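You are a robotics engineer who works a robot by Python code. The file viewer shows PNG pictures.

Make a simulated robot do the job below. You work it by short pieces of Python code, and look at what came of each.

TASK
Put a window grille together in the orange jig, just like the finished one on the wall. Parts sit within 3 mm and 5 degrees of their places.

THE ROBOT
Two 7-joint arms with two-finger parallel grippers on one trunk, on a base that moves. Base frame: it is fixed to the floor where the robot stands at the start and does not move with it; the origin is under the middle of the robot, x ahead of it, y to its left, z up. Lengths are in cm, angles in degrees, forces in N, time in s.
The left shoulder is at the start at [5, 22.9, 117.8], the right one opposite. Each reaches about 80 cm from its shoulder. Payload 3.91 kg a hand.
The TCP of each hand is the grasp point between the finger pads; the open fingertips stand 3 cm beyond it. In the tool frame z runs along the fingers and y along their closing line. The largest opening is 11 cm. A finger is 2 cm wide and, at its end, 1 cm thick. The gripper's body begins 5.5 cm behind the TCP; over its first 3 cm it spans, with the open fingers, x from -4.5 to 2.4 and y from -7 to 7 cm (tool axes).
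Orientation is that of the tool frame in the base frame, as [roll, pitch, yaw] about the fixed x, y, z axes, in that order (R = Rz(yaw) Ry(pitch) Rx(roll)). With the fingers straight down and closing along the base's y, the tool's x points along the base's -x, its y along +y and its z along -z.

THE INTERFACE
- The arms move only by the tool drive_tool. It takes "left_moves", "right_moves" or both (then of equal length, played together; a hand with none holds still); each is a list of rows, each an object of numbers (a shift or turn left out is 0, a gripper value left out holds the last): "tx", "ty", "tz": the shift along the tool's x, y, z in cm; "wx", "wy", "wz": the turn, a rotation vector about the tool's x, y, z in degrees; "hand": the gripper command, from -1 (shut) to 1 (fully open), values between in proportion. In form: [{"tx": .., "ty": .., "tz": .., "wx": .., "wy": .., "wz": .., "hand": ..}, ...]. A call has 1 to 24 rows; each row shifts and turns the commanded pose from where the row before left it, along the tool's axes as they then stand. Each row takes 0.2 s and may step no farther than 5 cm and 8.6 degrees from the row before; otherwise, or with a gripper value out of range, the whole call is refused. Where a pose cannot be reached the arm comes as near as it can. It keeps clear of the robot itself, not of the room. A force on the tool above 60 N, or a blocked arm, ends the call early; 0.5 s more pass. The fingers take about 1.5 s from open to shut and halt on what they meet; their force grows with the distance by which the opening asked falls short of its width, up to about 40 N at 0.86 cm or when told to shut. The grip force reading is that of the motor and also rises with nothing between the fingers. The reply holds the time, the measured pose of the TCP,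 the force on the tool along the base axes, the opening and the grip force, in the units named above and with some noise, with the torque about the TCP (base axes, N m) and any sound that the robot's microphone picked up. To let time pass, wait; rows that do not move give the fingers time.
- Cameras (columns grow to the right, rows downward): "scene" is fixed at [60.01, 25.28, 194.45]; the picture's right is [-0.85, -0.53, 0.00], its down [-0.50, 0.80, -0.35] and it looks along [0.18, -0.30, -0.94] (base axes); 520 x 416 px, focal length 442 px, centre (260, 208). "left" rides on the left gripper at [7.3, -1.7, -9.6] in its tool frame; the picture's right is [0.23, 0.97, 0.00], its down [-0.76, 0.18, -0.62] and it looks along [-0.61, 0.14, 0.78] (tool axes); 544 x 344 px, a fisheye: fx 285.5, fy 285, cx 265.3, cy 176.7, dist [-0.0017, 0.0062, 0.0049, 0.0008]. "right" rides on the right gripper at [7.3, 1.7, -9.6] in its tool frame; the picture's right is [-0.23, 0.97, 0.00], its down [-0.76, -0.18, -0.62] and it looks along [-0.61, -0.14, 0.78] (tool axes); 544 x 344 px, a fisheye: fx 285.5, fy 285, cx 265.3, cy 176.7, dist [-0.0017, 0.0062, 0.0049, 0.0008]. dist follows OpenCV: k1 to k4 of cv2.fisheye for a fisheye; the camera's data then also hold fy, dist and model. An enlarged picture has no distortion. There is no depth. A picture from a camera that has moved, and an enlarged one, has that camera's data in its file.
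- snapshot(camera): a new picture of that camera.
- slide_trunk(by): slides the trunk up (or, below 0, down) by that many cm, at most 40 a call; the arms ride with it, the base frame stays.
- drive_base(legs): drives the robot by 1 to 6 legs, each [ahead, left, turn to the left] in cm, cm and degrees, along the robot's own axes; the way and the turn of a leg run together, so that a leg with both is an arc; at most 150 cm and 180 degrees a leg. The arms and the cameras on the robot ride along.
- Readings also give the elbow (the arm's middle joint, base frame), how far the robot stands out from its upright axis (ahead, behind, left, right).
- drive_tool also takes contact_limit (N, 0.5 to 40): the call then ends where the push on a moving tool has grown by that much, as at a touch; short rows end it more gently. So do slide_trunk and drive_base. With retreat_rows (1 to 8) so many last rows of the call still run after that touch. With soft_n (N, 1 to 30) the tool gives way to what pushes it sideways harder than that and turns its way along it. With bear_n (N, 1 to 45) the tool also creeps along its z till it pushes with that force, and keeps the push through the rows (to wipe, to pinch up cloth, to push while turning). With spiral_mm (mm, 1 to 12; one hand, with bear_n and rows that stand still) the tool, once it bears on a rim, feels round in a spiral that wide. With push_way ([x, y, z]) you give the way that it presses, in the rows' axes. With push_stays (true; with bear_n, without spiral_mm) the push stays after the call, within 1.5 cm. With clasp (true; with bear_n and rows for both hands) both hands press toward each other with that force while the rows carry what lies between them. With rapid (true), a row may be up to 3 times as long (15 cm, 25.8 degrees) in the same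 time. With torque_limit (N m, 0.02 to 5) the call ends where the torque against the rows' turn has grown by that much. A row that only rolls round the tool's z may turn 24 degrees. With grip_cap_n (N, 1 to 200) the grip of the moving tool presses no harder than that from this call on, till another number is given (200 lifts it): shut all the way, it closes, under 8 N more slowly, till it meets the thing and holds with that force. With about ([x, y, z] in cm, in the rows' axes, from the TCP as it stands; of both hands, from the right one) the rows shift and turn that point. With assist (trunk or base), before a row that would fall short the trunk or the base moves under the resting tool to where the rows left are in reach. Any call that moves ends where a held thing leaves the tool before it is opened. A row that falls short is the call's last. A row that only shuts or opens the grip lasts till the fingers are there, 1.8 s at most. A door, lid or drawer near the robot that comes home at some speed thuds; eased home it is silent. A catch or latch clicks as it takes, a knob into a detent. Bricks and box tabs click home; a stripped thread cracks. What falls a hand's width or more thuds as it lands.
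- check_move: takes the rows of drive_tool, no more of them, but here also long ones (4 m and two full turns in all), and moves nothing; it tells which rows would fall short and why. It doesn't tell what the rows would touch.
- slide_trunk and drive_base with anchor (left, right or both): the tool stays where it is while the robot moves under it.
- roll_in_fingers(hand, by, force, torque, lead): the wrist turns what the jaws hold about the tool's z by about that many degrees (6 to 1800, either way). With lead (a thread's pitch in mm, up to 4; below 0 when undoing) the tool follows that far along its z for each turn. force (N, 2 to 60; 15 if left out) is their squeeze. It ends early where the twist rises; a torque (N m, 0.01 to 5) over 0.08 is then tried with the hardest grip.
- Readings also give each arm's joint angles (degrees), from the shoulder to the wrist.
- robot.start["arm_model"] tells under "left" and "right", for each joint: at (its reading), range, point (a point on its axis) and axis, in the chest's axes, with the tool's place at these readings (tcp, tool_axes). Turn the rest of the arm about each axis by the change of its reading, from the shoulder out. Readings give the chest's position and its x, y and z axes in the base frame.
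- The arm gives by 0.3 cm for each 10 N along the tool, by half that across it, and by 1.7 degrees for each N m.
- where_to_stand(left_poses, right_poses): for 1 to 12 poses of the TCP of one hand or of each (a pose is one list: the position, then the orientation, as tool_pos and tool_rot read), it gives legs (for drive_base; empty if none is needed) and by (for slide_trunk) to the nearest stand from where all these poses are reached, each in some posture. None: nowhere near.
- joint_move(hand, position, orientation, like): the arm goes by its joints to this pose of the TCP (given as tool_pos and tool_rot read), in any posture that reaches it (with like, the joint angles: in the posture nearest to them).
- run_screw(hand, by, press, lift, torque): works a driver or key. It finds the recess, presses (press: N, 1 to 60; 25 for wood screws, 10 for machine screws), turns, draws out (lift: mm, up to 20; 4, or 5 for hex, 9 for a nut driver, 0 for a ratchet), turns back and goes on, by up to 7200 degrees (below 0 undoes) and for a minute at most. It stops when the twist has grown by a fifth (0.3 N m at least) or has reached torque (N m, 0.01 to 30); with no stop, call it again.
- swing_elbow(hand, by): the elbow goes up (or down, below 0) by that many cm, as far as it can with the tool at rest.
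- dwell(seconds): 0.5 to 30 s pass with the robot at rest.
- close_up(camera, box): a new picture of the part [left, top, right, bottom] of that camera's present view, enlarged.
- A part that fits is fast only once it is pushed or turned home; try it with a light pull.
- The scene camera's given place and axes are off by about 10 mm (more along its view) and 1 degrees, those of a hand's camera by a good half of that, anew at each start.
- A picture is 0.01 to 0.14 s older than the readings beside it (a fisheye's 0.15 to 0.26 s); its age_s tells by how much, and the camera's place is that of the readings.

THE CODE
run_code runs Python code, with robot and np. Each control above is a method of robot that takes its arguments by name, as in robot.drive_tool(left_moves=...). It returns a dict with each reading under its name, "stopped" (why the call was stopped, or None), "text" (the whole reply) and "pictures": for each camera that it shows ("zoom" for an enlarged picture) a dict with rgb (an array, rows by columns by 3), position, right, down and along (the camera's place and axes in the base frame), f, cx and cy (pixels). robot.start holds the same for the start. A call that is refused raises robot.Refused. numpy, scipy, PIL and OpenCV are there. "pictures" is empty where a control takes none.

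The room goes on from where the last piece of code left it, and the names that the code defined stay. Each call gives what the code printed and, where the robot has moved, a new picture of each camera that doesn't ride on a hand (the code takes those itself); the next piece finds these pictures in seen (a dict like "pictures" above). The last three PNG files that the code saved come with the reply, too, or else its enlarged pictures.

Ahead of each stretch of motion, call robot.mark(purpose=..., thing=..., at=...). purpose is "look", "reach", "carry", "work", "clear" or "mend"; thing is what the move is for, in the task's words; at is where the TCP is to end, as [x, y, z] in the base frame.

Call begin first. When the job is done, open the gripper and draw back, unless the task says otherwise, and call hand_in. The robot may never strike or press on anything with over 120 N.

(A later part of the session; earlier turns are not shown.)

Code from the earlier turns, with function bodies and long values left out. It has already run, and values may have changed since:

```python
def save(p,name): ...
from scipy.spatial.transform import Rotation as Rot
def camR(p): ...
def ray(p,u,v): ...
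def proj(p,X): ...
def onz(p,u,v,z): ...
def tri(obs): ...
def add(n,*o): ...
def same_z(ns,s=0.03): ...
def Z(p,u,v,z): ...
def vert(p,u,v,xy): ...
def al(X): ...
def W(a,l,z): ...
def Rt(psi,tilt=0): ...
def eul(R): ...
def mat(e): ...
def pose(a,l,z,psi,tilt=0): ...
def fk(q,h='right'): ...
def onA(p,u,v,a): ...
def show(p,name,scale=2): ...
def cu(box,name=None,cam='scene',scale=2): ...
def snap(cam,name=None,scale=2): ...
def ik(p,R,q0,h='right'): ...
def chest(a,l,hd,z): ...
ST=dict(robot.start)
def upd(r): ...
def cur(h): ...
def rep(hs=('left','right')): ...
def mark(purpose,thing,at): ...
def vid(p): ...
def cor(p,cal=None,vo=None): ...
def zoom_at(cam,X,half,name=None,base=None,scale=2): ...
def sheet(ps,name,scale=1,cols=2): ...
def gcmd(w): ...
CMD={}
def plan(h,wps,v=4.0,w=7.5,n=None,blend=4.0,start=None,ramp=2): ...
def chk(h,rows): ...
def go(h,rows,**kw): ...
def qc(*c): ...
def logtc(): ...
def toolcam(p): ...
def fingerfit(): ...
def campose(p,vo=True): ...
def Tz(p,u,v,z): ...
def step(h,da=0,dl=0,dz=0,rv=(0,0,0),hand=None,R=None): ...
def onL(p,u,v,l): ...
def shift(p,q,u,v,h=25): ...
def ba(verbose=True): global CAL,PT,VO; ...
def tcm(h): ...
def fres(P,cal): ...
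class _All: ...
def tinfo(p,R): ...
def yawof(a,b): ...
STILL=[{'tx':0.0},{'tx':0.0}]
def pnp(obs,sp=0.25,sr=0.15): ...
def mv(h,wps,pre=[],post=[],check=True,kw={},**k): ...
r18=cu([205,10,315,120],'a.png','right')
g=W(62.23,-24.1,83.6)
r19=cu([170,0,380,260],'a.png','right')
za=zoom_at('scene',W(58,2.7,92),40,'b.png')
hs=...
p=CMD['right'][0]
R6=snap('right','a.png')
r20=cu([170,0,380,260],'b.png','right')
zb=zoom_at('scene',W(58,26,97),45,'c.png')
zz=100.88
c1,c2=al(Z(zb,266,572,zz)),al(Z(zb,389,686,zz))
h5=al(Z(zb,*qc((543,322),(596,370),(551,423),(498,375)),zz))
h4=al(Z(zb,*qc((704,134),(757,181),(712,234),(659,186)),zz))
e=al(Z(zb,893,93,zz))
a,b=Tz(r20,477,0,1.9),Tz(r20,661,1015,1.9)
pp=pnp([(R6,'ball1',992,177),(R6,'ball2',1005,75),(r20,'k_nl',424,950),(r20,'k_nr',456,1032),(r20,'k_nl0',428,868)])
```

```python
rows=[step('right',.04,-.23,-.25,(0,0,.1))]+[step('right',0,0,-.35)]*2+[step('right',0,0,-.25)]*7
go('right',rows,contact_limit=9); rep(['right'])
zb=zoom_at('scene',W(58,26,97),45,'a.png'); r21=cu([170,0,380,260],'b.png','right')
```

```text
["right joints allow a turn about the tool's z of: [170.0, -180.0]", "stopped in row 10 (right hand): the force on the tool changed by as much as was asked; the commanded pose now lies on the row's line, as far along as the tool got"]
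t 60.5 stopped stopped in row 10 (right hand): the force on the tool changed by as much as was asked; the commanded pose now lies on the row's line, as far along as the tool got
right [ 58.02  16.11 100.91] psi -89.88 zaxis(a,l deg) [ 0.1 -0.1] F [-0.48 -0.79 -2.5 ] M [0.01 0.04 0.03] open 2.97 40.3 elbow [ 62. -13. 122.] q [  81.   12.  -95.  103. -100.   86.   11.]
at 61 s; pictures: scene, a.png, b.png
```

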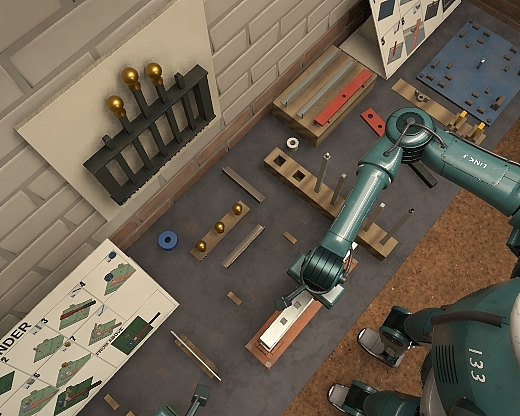

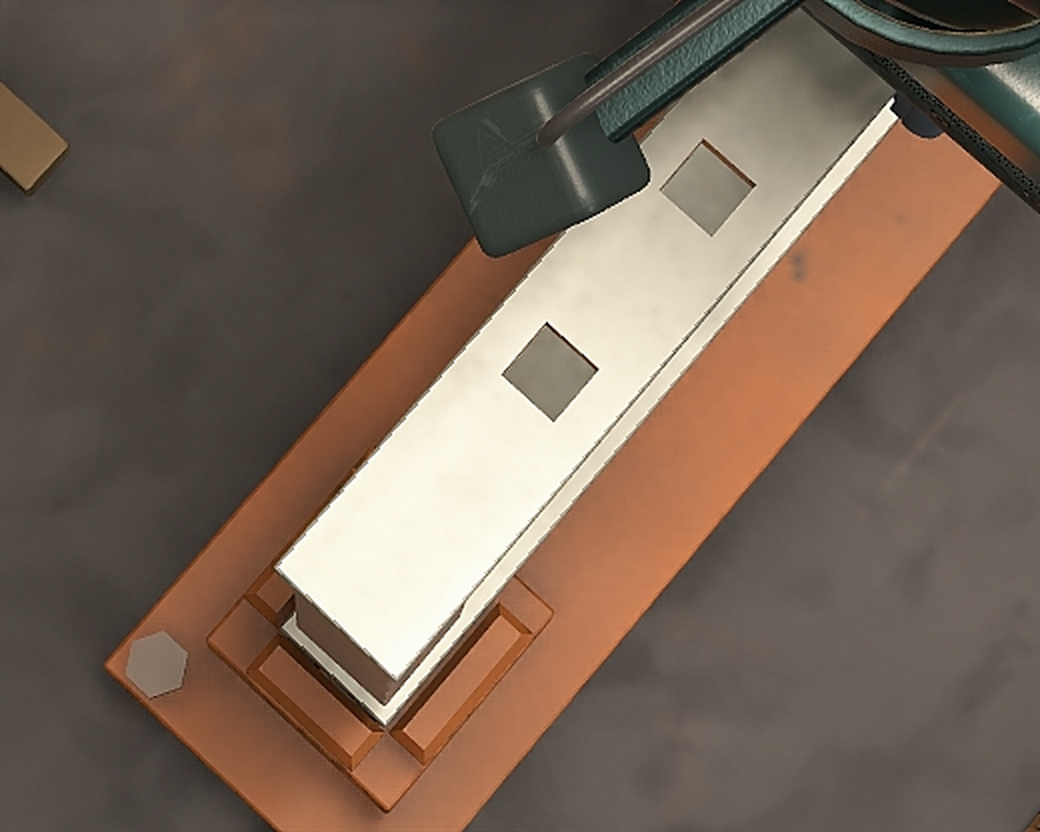

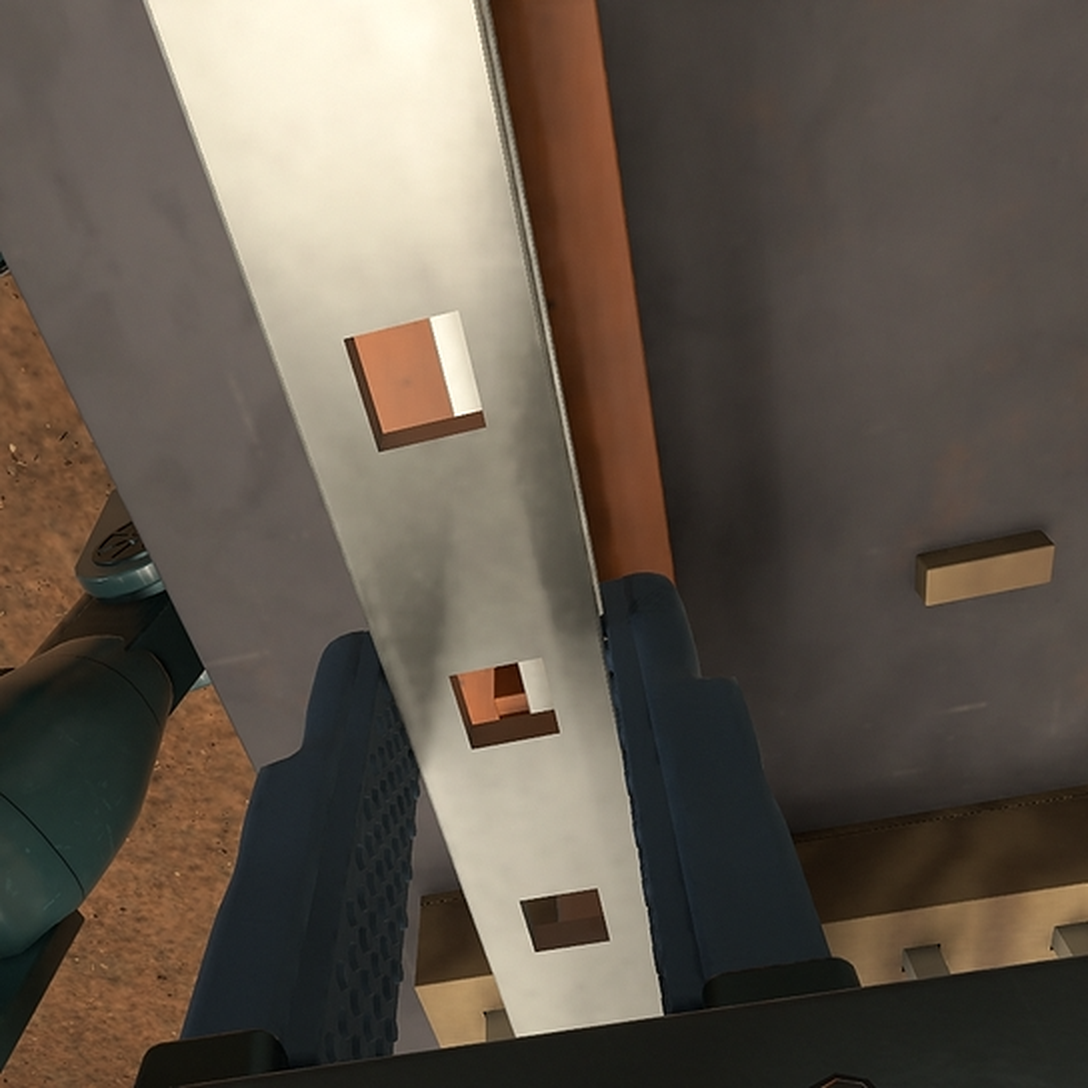

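```python
CMD['right']=(W(58.02,16.17,100.83),Rt(-89.95))
mark('clear','top rail',W(58.02,16.17,107))
go('right',[{'hand':gcmd(4.6)}])
g=W(68.97,-8.74,102.05)
mark('reach','short bar',g)
mv('right',[(W(58.02,16.17,108),Rt(-90)),(W(67.5,-5.5,113),Rt(-175),3.2),(W(68.97,-8.74,112),Rt(-180),3.2),(g,Rt(-180),3.2)],v=3.2,w=8,blend=[3,3,2],ramp=2,post=STILL)
rep(['right'])
r22=cu([205,40,345,240],'a.png','right'); za=cu([240,225,380,365],'b.png'); R7=snap('right','c.png')
def longrows(h,wps):
    pp,Rp=CMD[h]; rows=[]
    for p,R in wps:
        rows.append(dict(zip(('tx','ty','tz','wx','wy','wz'),[float(x) for x in np.r_[Rp.T@(p-pp),np.degrees(Rot.from_matrix(Rp.T@R).as_rotvec())]]))); pp,Rp=p,R
    return rows
chk('right',longrows('right',[(W(*x),Rt(-180)) for x in [(69,-8.7,123),(58,25.25,123),(58,25.25,102.4),(58,25,114),(52.45,-8.7,114),(52.45,-8.7,105.7),(52.45,-8.7,126.5),(58,16.2,126.5),(58,16.2,106)]]))
```

```text
["right joints allow a turn about the tool's z of: [170.0, -180.0]"]
rows 21
["right joints allow a turn about the tool's z of: [110.0, -230.0]"]
t 65.4 stopped None
right [ 68.81  -8.89 102.08] psi 179.92 zaxis(a,l deg) [0.2 0.4] F [0.58 0.2  0.7 ] M [-0.02 -0.    0.  ] open 3.21 0.0 elbow [ 54. -35. 124.] q [ 79.  55. -89. 109. -98.  84.  64.]
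9 right hand would fall short: row 5, 6, 7 (row 5: joint 4 at its end (1 is at the shoulder); short by 0.5 cm and 0.0 degrees; another posture of the arm reaches the last pose; with assist the robot looks for a place from which the rows are in reach)
at 65 s; pictures: scene, a.png, b.png, c.png
```

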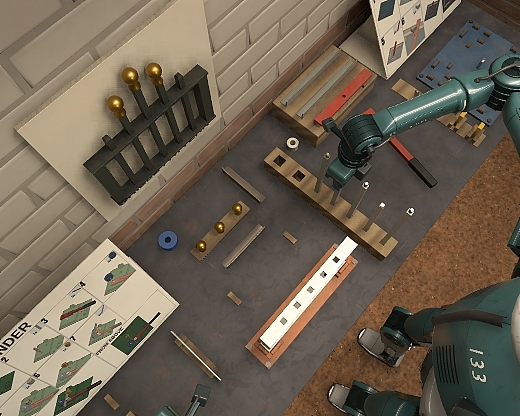

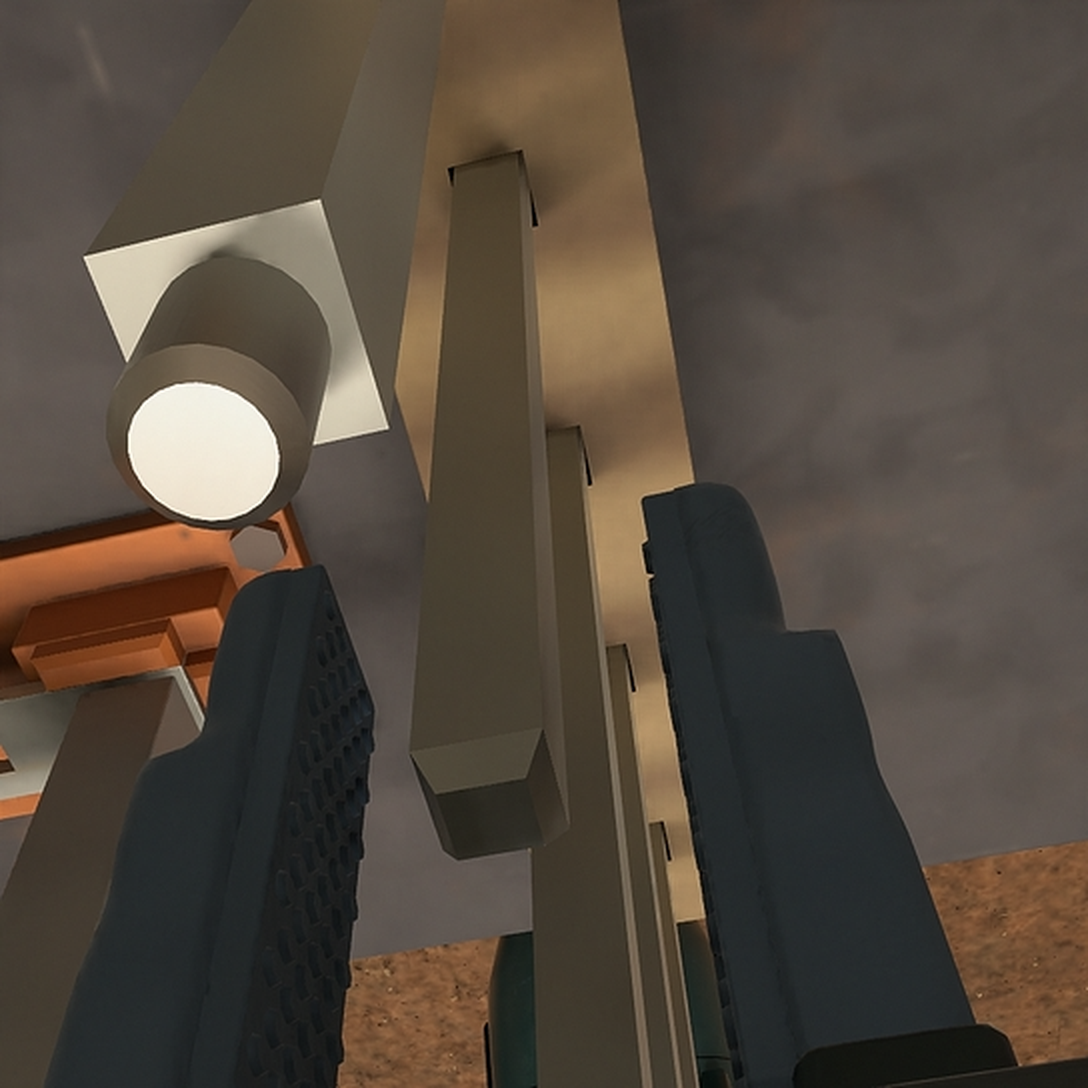

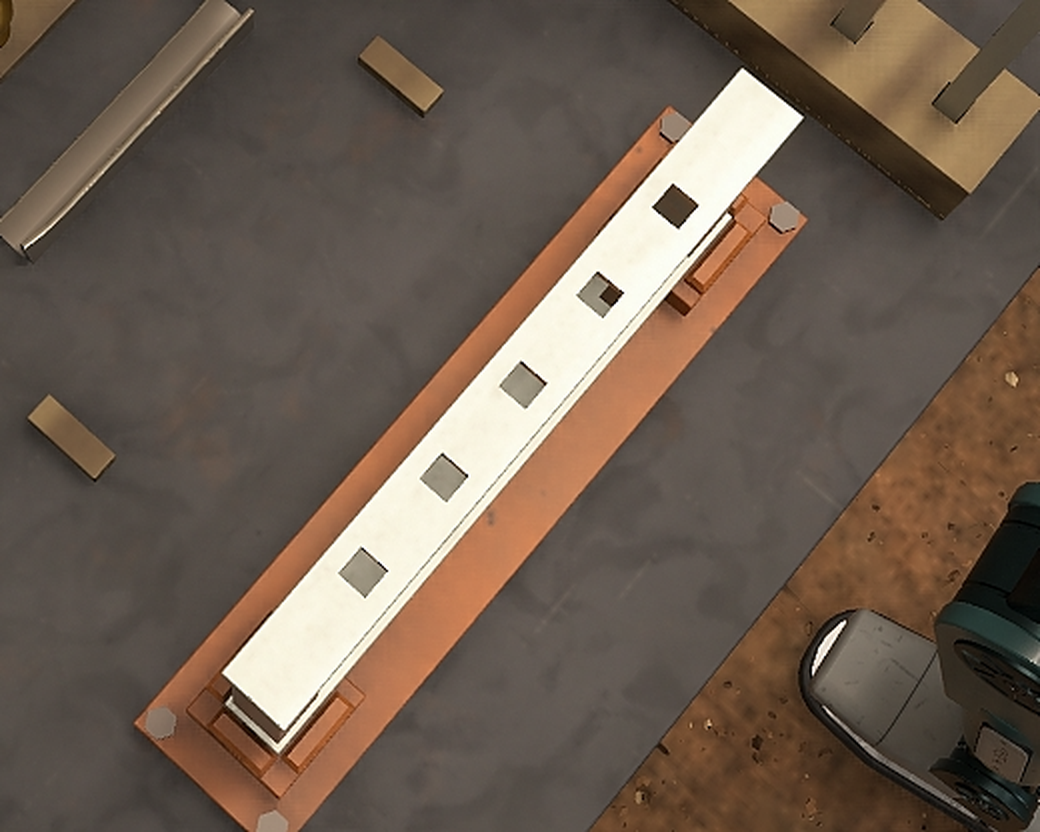

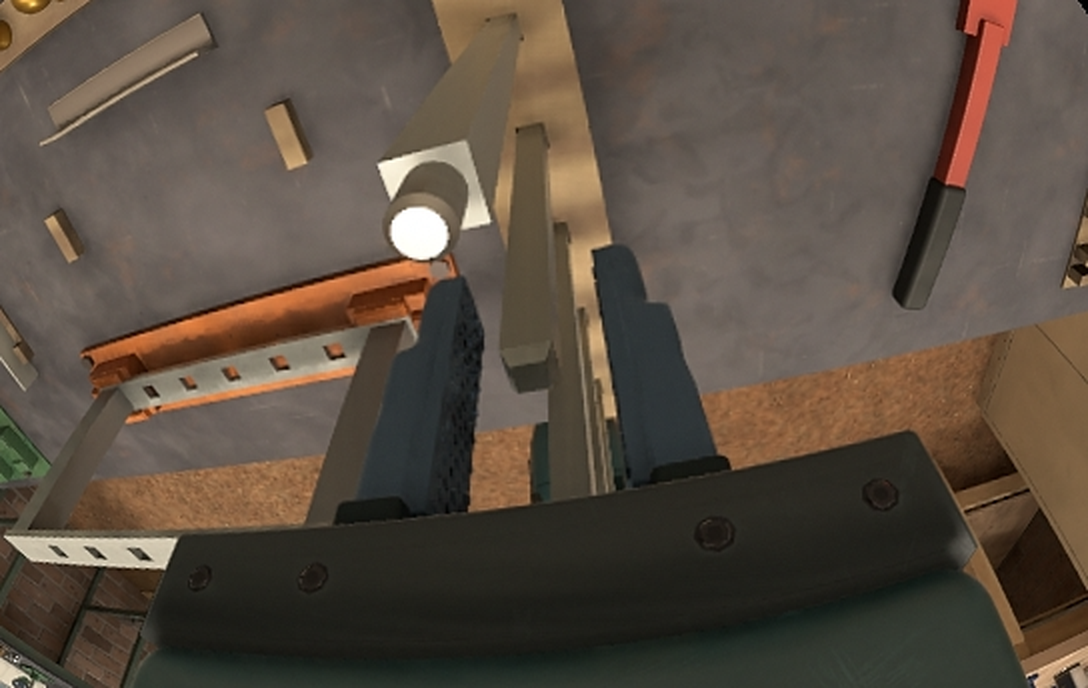

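```python
for i,uv in enumerate([(675,205),(600,294),(523,384),(444,477),(363,571)],1):
    PT['T%d'%i]=Z(za,*uv,98.9); print(i,al(PT['T%d'%i]),al(PT['s_h%d'%i]))
print([al(Z(za,*uv,98.9)) for uv in [(743,68),(804,116),(284,730),(222,672)]])
def barpose(p,top,zt,base,zb):
    t=(Tz(p,*top[0],zt)+Tz(p,*top[1],zt))/2; w=np.linalg.norm(Tz(p,*top[0],zt)-Tz(p,*top[1],zt))
    b=(Tz(p,*base[0],zb)+Tz(p,*base[1],zb))/2; wb=np.linalg.norm(Tz(p,*base[0],zb)-Tz(p,*base[1],zb))
    print('top',t-[.6,0,0],round(w,2),'base',b-[.6,0,0],round(wb,2))
barpose(r22,[(411,754),(541,727)],0.2,[(455,166),(517,152)],17.25)
print(Tz(r22,*qc((436,795),(525,777),(544,842),(459,859)),-0.2))
pp=pnp([(r22,'bar5',203,452),(r22,'bar4',*qc((436,795),(525,777),(544,842),(459,859))),(r22,'b_fr',257,550),(R7,'s_h1',335,352),(R7,'s_h2',280,363),(R7,'s_h3',231,373),(R7,'s_h5',151,391),(R7,'T5',58,552),(R7,'T3',140,553)])
```

```text
1 [58.09  7.18 98.9 ] [58.    7.23 83.3 ]
2 [58.06 11.7  98.9 ] [57.99 11.73 83.29]
3 [58.07 16.2  98.9 ] [57.98 16.24 83.31]
4 [58.05 20.71 98.9 ] [58.01 20.75 83.3 ]
5 [58.07 25.2  98.9 ] [58.01 25.25 83.29]
[array([59.5 ,  1.21, 98.9 ]), array([56.59,  1.18, 98.9 ]), array([56.58, 31.18, 98.9 ]), array([59.52, 31.17, 98.9 ])]
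top [-0.11 -0.13  0.2 ] 1.18 base [-0.04 -0.02 17.25] 1.15
[-0.09 -0.13 -0.2 ]
pnp [-0.11 -0.17 -0.09 -0.11  0.13  0.06] res [0.4 0.5 4.2 2.4 0.5 1.3 0.4 0.3 0.1 0.5 0.5 1.3 0.2 0.6 0.2 1.8 0.1 0.5]
TCP pos [ 69.12  -8.92 102.09] psi 179.95 tilt [0.   0.28]
at 65 s; pictures: none, as the robot has not moved
```

```python
go('right',[step('right',-.1,.13,0,(-.3,0,0),hand=0),{'hand':-1}]); rep(['right']); assert 1.0<ST['right_opening']<1.3
CMD['right']=(W(68.97,-8.72,102.07),Rt(-180))
r23=cu([205,40,345,240],None,'right')
mark('carry','short bar',W(58.05,25.22,102.45))
mv('right',[(W(68.97,-8.72,123),Rt(-180)),(W(58.05,25.22,123.6),Rt(-180)),(W(58.05,25.22,121.5),Rt(-180))],v=3.6,blend=[10,1.5],ramp=3,post=STILL); rep(['right'])
R8=snap('right','a.png'); r24=cu([205,0,345,240],'b.png','right'); r25=cu([215,0,315,100],'c.png','right')
```

```text
["right joints allow a turn about the tool's z of: [110.0, -230.0]"]
t 66.0 stopped None
right [ 68.94  -8.63 101.98] psi 179.92 zaxis(a,l deg) [ 0.1 -0.4] F [0.25 0.35 0.3 ] M [0.1  0.03 0.  ] open 1.17 27.9 elbow [ 54. -35. 124.] q [ 79.  55. -89. 109. -99.  85.  64.]
rows 21
["right joints allow a turn about the tool's z of: [80.0, -270.0]"]
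t 70.2 stopped None
right [ 57.94  25.32 121.2 ] psi 179.92 zaxis(a,l deg) [ 0.1 -0.4] F [ 0.25  0.95 -2.7 ] M [0.   0.   0.01] open 1.14 39.8 elbow [ 59.  -4. 137.] q [109.  -5. -87.  80. -72.  94.  96.]
at 70 s; pictures: scene, a.png, b.png, c.png
```

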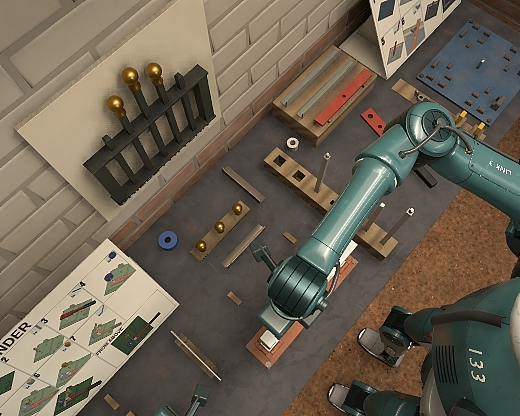

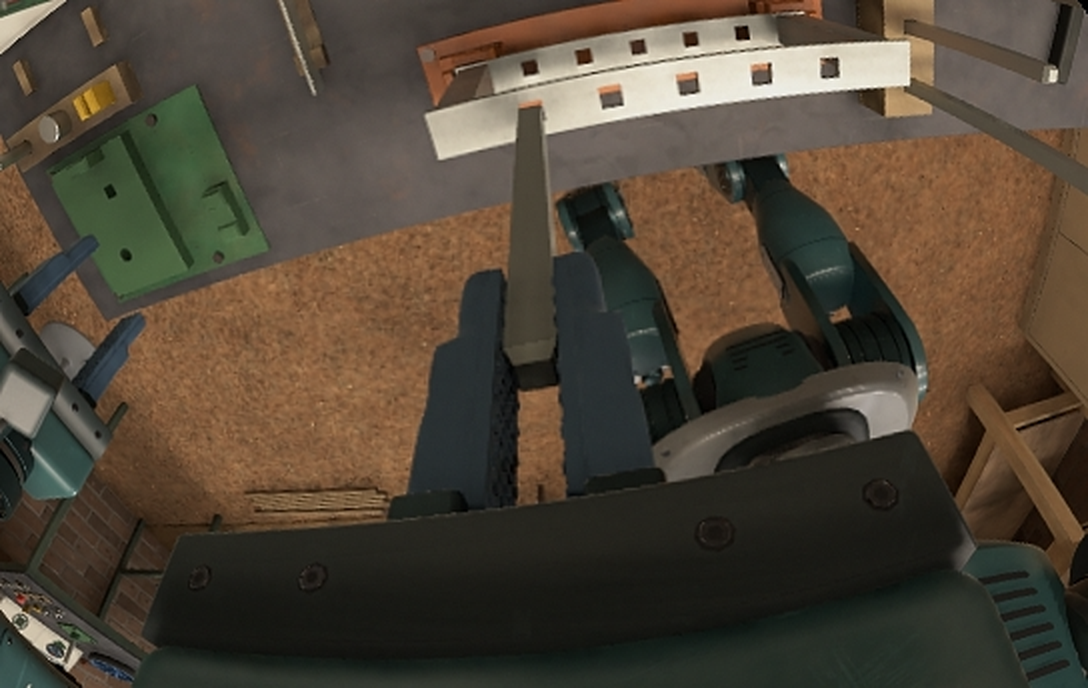

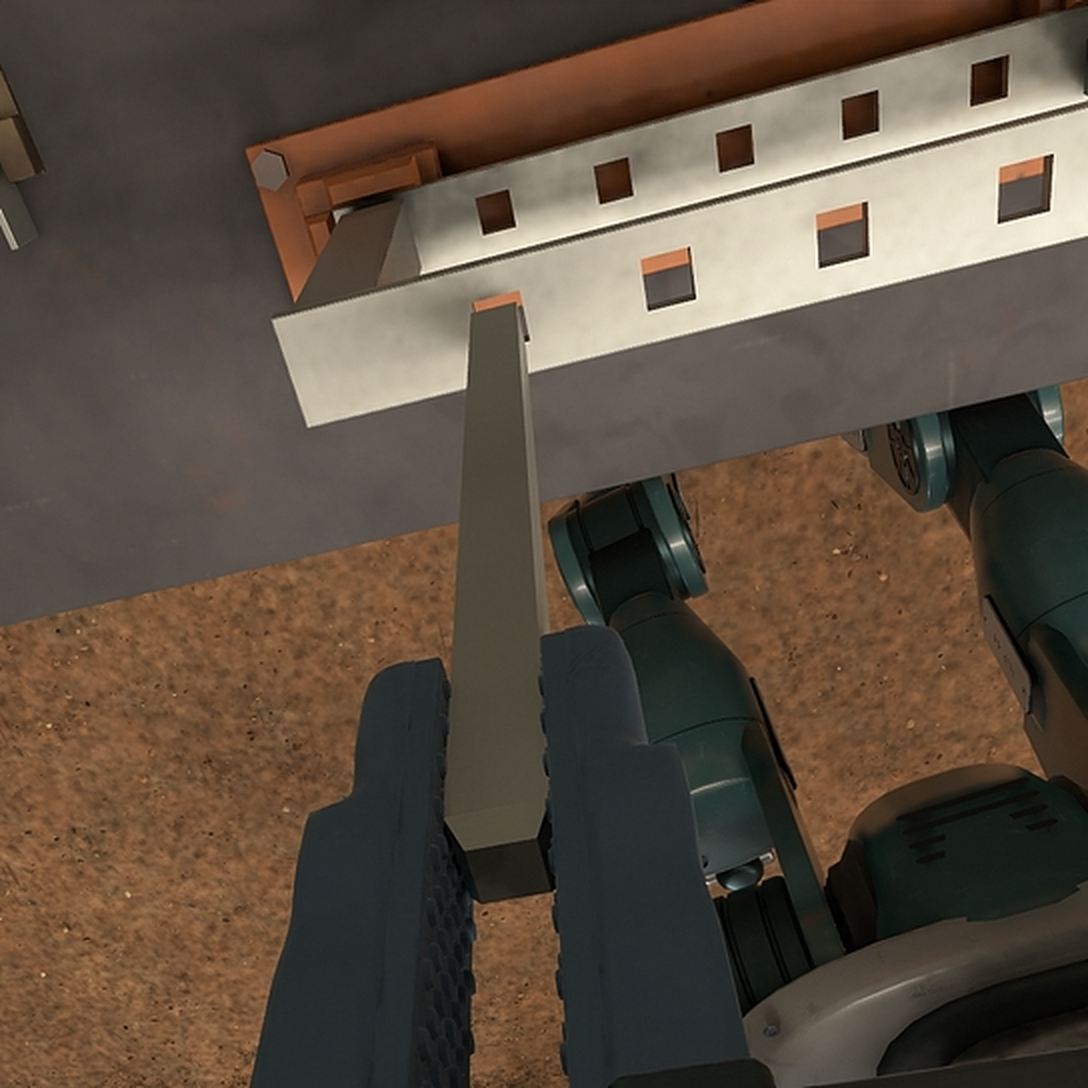

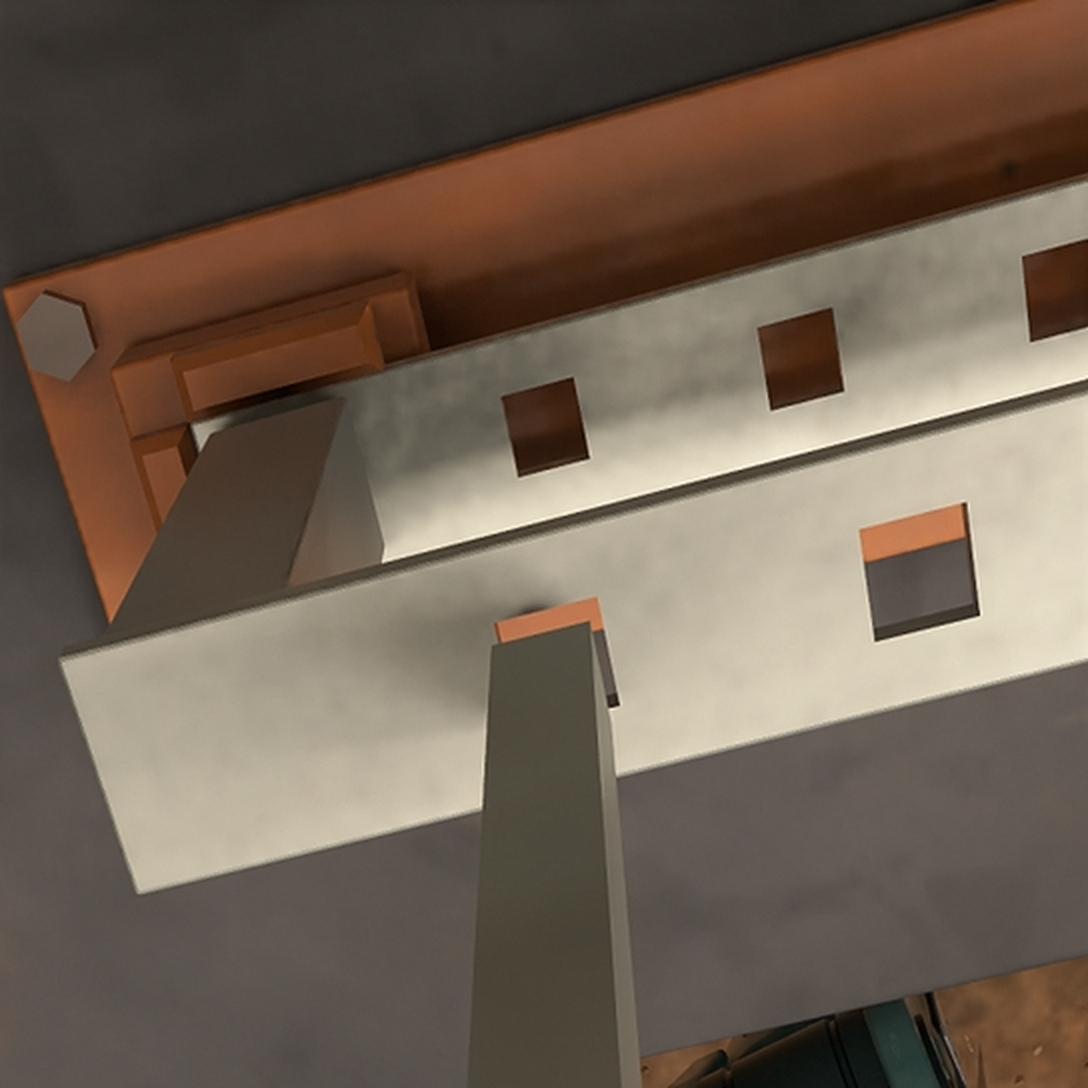

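```python
pp=pnp([(r25,'s_h5',*qc((501,396),(573,378),(590,459),(519,477))),(r25,'s_h4',*qc((758,327),(833,308),(844,391),(771,410))),(r24,'s_h3',735,148),(r24,'s_h2',860,114),(r24,'s_h1',989,80),(r25,'T4',*qc((860,529),(967,502),(980,615),(875,641))),(r24,'T3',842,234),(r24,'T2',1025,188),(R8,'T1',829,68),(r25,'b_fl',57,336),(R8,'bar2',1053,74)],sr=0.3)
def barw(pp,p,top,zt,q,base,zb):
    t=(Tz(p,*top[0],zt)+Tz(p,*top[1],zt))/2-[.6,0,0]; b=(Tz(q,*base[0],zb)+Tz(q,*base[1],zb))/2-[.6,0,0]
    wb=np.linalg.norm(Tz(q,*base[0],zb)-Tz(q,*base[1],zb))
    T,B=al(pp[0]+pp[1]@t),al(pp[0]+pp[1]@b); lean=np.degrees((B-T)[:2]/(T[2]-B[2]))
    print('tool',t,b,round(wb,2),'world',T,B,'lean',lean); return T,B,lean
for zb in(21.35,21.75): T,B,lean=barw(pp,r24,[(446,818),(546,798)],0.2,r25,[(492,646),(590,622)],zb)
print('hole',(al(Z(r25,495,623,98.9))+al(Z(r25,620,705,98.9)))/2)
```

```text
pnp [-0.13 -0.28 -0.12 -0.01 -0.01  0.07] res [0.1 0.7 0.4 0.7 0.2 0.5 0.3 0.7 0.3 0.3 0.5 0.2 0.9 0.  0.7 0.  1.1 1.
 0.1 1.9 0.6 1.8]
TCP pos [ 58.15  25.4  121.29] psi 179.85 tilt [ 0.11 -0.46]
tool [-0.07 -0.02  0.2 ] [-0.11 -0.07 21.35] 1.2 world [ 58.08  25.42 121.09] [58.09 25.29 99.94] lean [ 0.02 -0.34]
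tool [-0.07 -0.02  0.2 ] [-0.2  -0.09 21.75] 1.21 world [ 58.08  25.42 121.09] [57.99 25.31 99.54] lean [-0.23 -0.28]
hole [58.05 25.22 98.9 ]
at 70 s; pictures: none, as the robot has not moved
```

```python
def insert(da,dl,rv,gap,lim=7):
    # gap: bar's tip above the top rail
    h='right'
    rows=[step(h,da,dl,-0.1,rv),step(h,0,0,-(gap-0.3))]+[step(h,0,0,-.4)]*2+[step(h,0,0,-3.7)]*4+[step(h,0,0,-.4)]*2+[step(h,0,0,-1.6)]+[step(h,0,0,-.25)]*4
    z0=cur(h)[0][2]; r=go(h,rows,contact_limit=lim); rep([h]); print('sank',round(z0-cur(h)[0][2],2),'expected',round(gap+18.2,2))
insert(0,-.18,(.3,0,.1),0.64)
r26=cu([205,0,345,240],'a.png','right'); R9=snap('right','b.png')
```

```text
["right joints allow a turn about the tool's z of: [70.0, -270.0]", "stopped in row 15 (right hand): the force on the tool changed by as much as was asked; the commanded pose now lies on the row's line, as far along as the tool got"]
t 79.3 stopped stopped in row 15 (right hand): the force on the tool changed by as much as was asked; the commanded pose now lies on the row's line, as far along as the tool got
right [ 57.88  25.31 102.48] psi -179.98 zaxis(a,l deg) [ 0.  -0.2] F [-0.25 -0.35 -2.5 ] M [ 0.   -0.03 -0.05] open 1.14 39.8 elbow [ 61.  -4. 128.] q [  92.   -6. -103.   84.  -87.   77.   99.]
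sank 18.72 expected 18.84
at 79 s; pictures: scene, a.png, b.png
```

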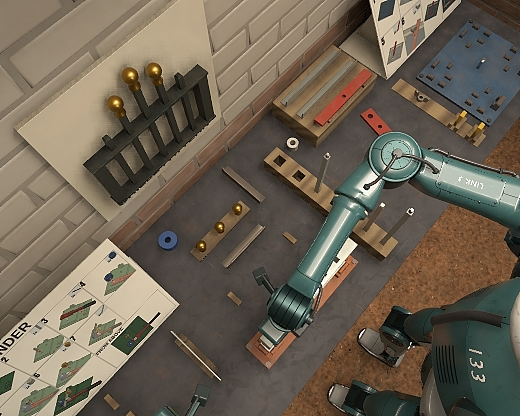

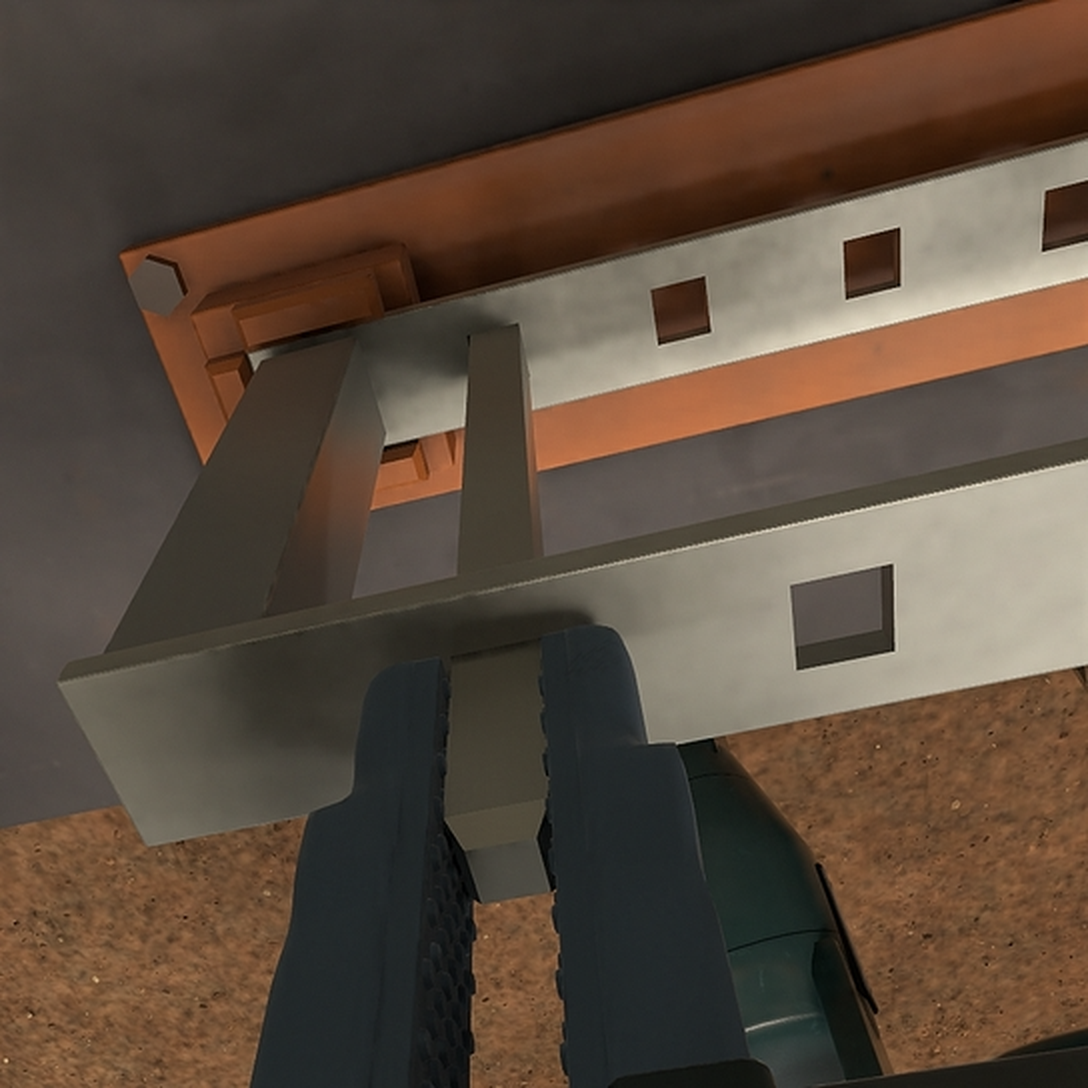

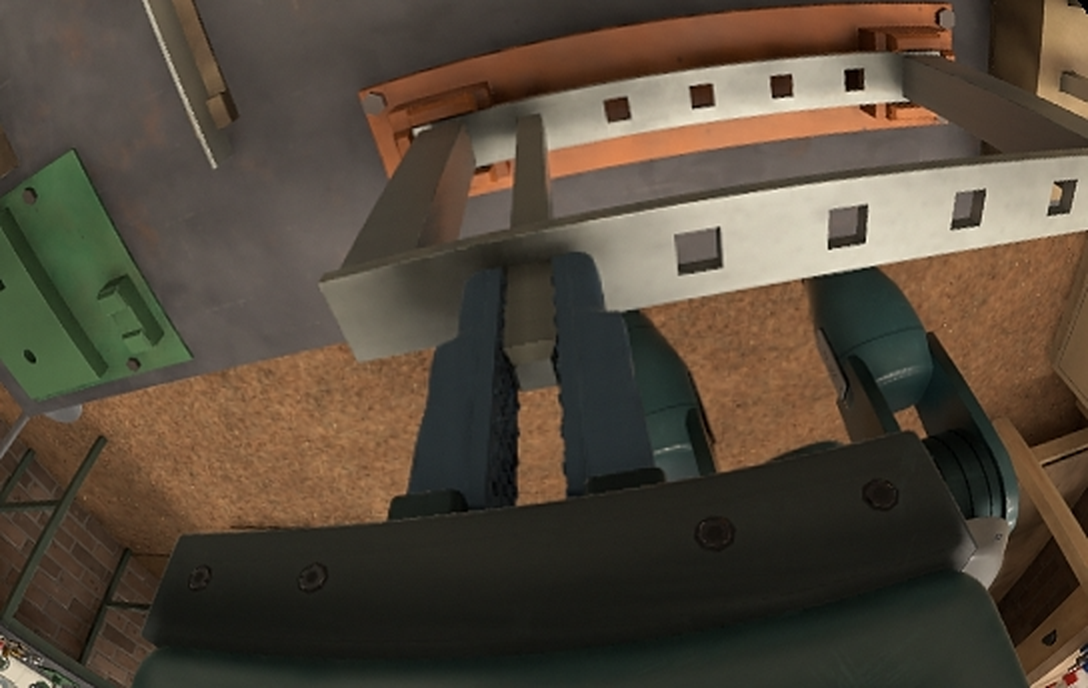

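```python
pp=pnp([(r26,'s_h4',681,311),(r26,'s_h3',872,263),(R9,'s_h2',782,86),(R9,'s_h1',854,79),(r26,'T4',*qc((790,586),(893,564),(895,652),(797,671))),(R9,'T3',848,226),(R9,'T2',968,208),(R9,'T1',1062,197),(r26,'b_fl',156,287)],sr=0.3)
CMD['right']=(W(58.08,25.2,102.5),Rt(-180))
mark('clear','short bar',W(58.08,25.2,108))
go('right',[{'hand':gcmd(3.0)}])
g=W(74.48,-8.75,102.7)
mark('reach','medium bar',g)
mv('right',[(W(58.08,25.2,110),Rt(-180)),(W(74.48,-8.75,114),Rt(-180)),(g,Rt(-180))],v=3.8,blend=[3.5,4.5],ramp=3,post=STILL)
rep(['right'])
r27=cu([205,0,345,240],'a.png','right')
```

```text
pnp [-0.22 -0.2  -0.04 -0.09  0.1   0.08] res [0.3 1.5 0.1 0.3 0.1 0.1 0.8 0.4 0.2 0.9 0.2 0.9 0.  1.5 0.1 0.8 0.1 0.7]
TCP pos [ 58.11  25.27 102.51] psi 179.92 tilt [-0.07 -0.3 ]
["right joints allow a turn about the tool's z of: [70.0, -270.0]"]
rows 20
["right joints allow a turn about the tool's z of: [110.0, -220.0]"]
t 84.2 stopped None
right [ 74.43  -8.82 102.8 ] psi -179.98 zaxis(a,l deg) [-0.  0.] F [ 0.18 -1.08  0.5 ] M [ 0.01  0.01 -0.02] open 2.98 0.0 elbow [ 56. -32. 128.] q [  92.   49. -103.   96.  -90.   78.   56.]
at 84 s; pictures: scene, a.png
```

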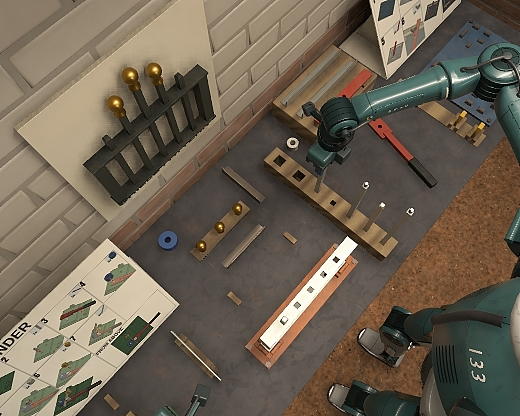

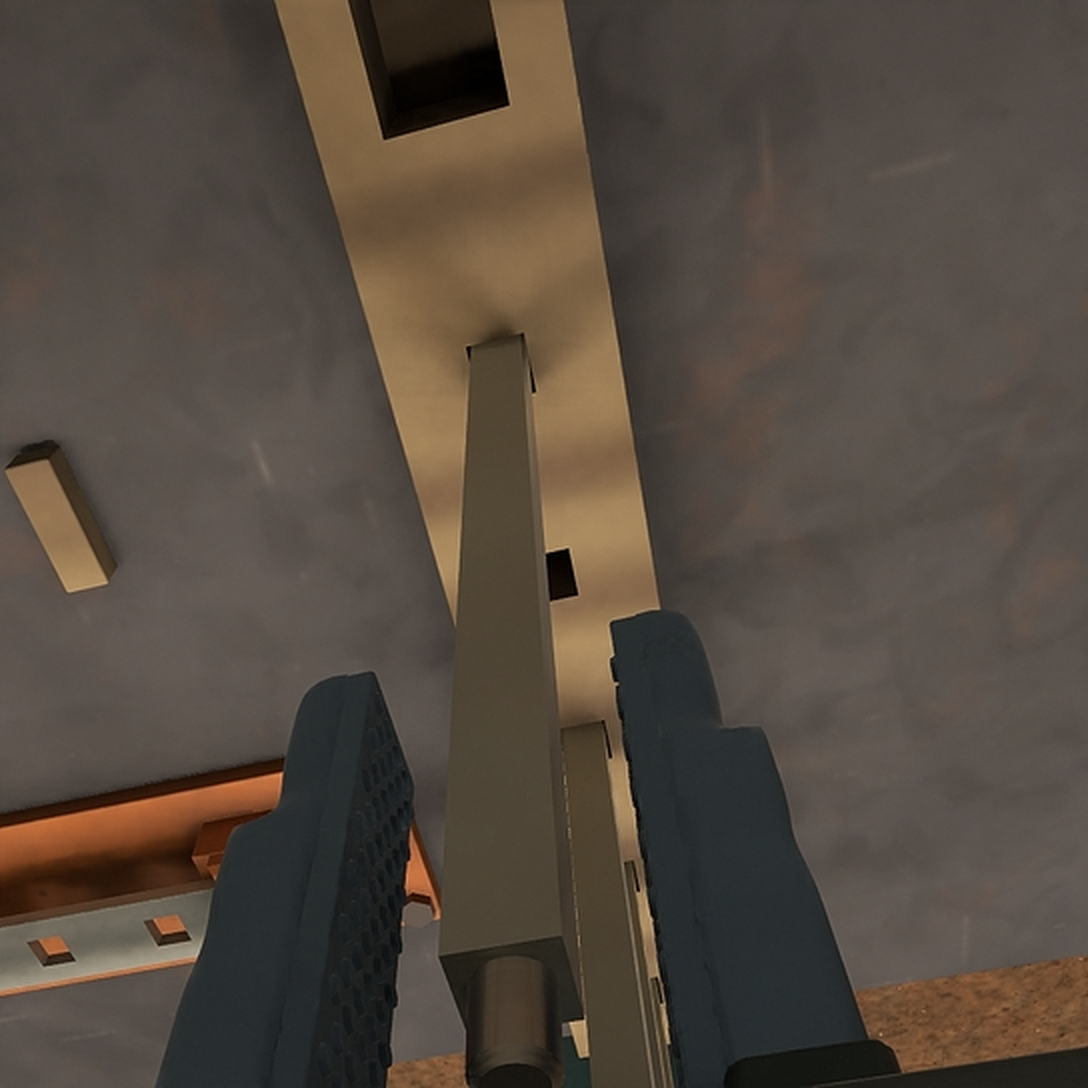

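```python
barpose(r27,[(438,957),(561,935)],-2.0,[(471,346),(520,334)],17.9)
def grip(h,lo,hi,corr=None):
    rows=([step(h,*corr,hand=0)] if corr is not None else [])+[{'hand':-1}]
    go(h,rows); rep([h]); assert lo<ST[h+'_opening']<hi
y=(Tz(r27,438,957,-2)+Tz(r27,561,935,-2))[1]/2; assert abs(y)<0.12
grip('right',1.0,1.3)
mark('carry','medium bar',W(58.05,20.7,103.1))
mv('right',[(W(74.48,-8.75,123.6),Rt(-180)),(W(58.05,20.7,124.2),Rt(-180)),(W(58.05,20.7,122.2),Rt(-180))],v=3.6,blend=[10,1.5],ramp=3,post=STILL); rep(['right'])
R10=snap('right','a.png'); r28=cu([205,0,345,240],'b.png','right'); r29=cu([215,0,315,100],'c.png','right')
```

```text
top [-0.03  0.02 -2.  ] 1.2 base [ 0.02  0.01 17.9 ] 1.17
["right joints allow a turn about the tool's z of: [110.0, -220.0]"]
t 85.0 stopped None
right [ 74.43  -8.81 102.81] psi -179.98 zaxis(a,l deg) [-0.  0.] F [-0.36 -0.26  0.6 ] M [-0.01 -0.   -0.01] open 1.19 40.0 elbow [ 56. -32. 128.] q [  92.   49. -103.   96.  -90.   78.   56.]
rows 20
["right joints allow a turn about the tool's z of: [110.0, -270.0]"]
t 89.1 stopped None
right [ 57.94  20.69 122.2 ] psi -179.98 zaxis(a,l deg) [-0.  0.] F [-0.31 -0.56 -2.3 ] M [-0.02 -0.    0.04] open 1.19 40.3 elbow [ 59.  -9. 140.] q [113.   4. -90.  90. -67.  91.  96.]
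at 89 s; pictures: scene, a.png, b.png, c.png
```

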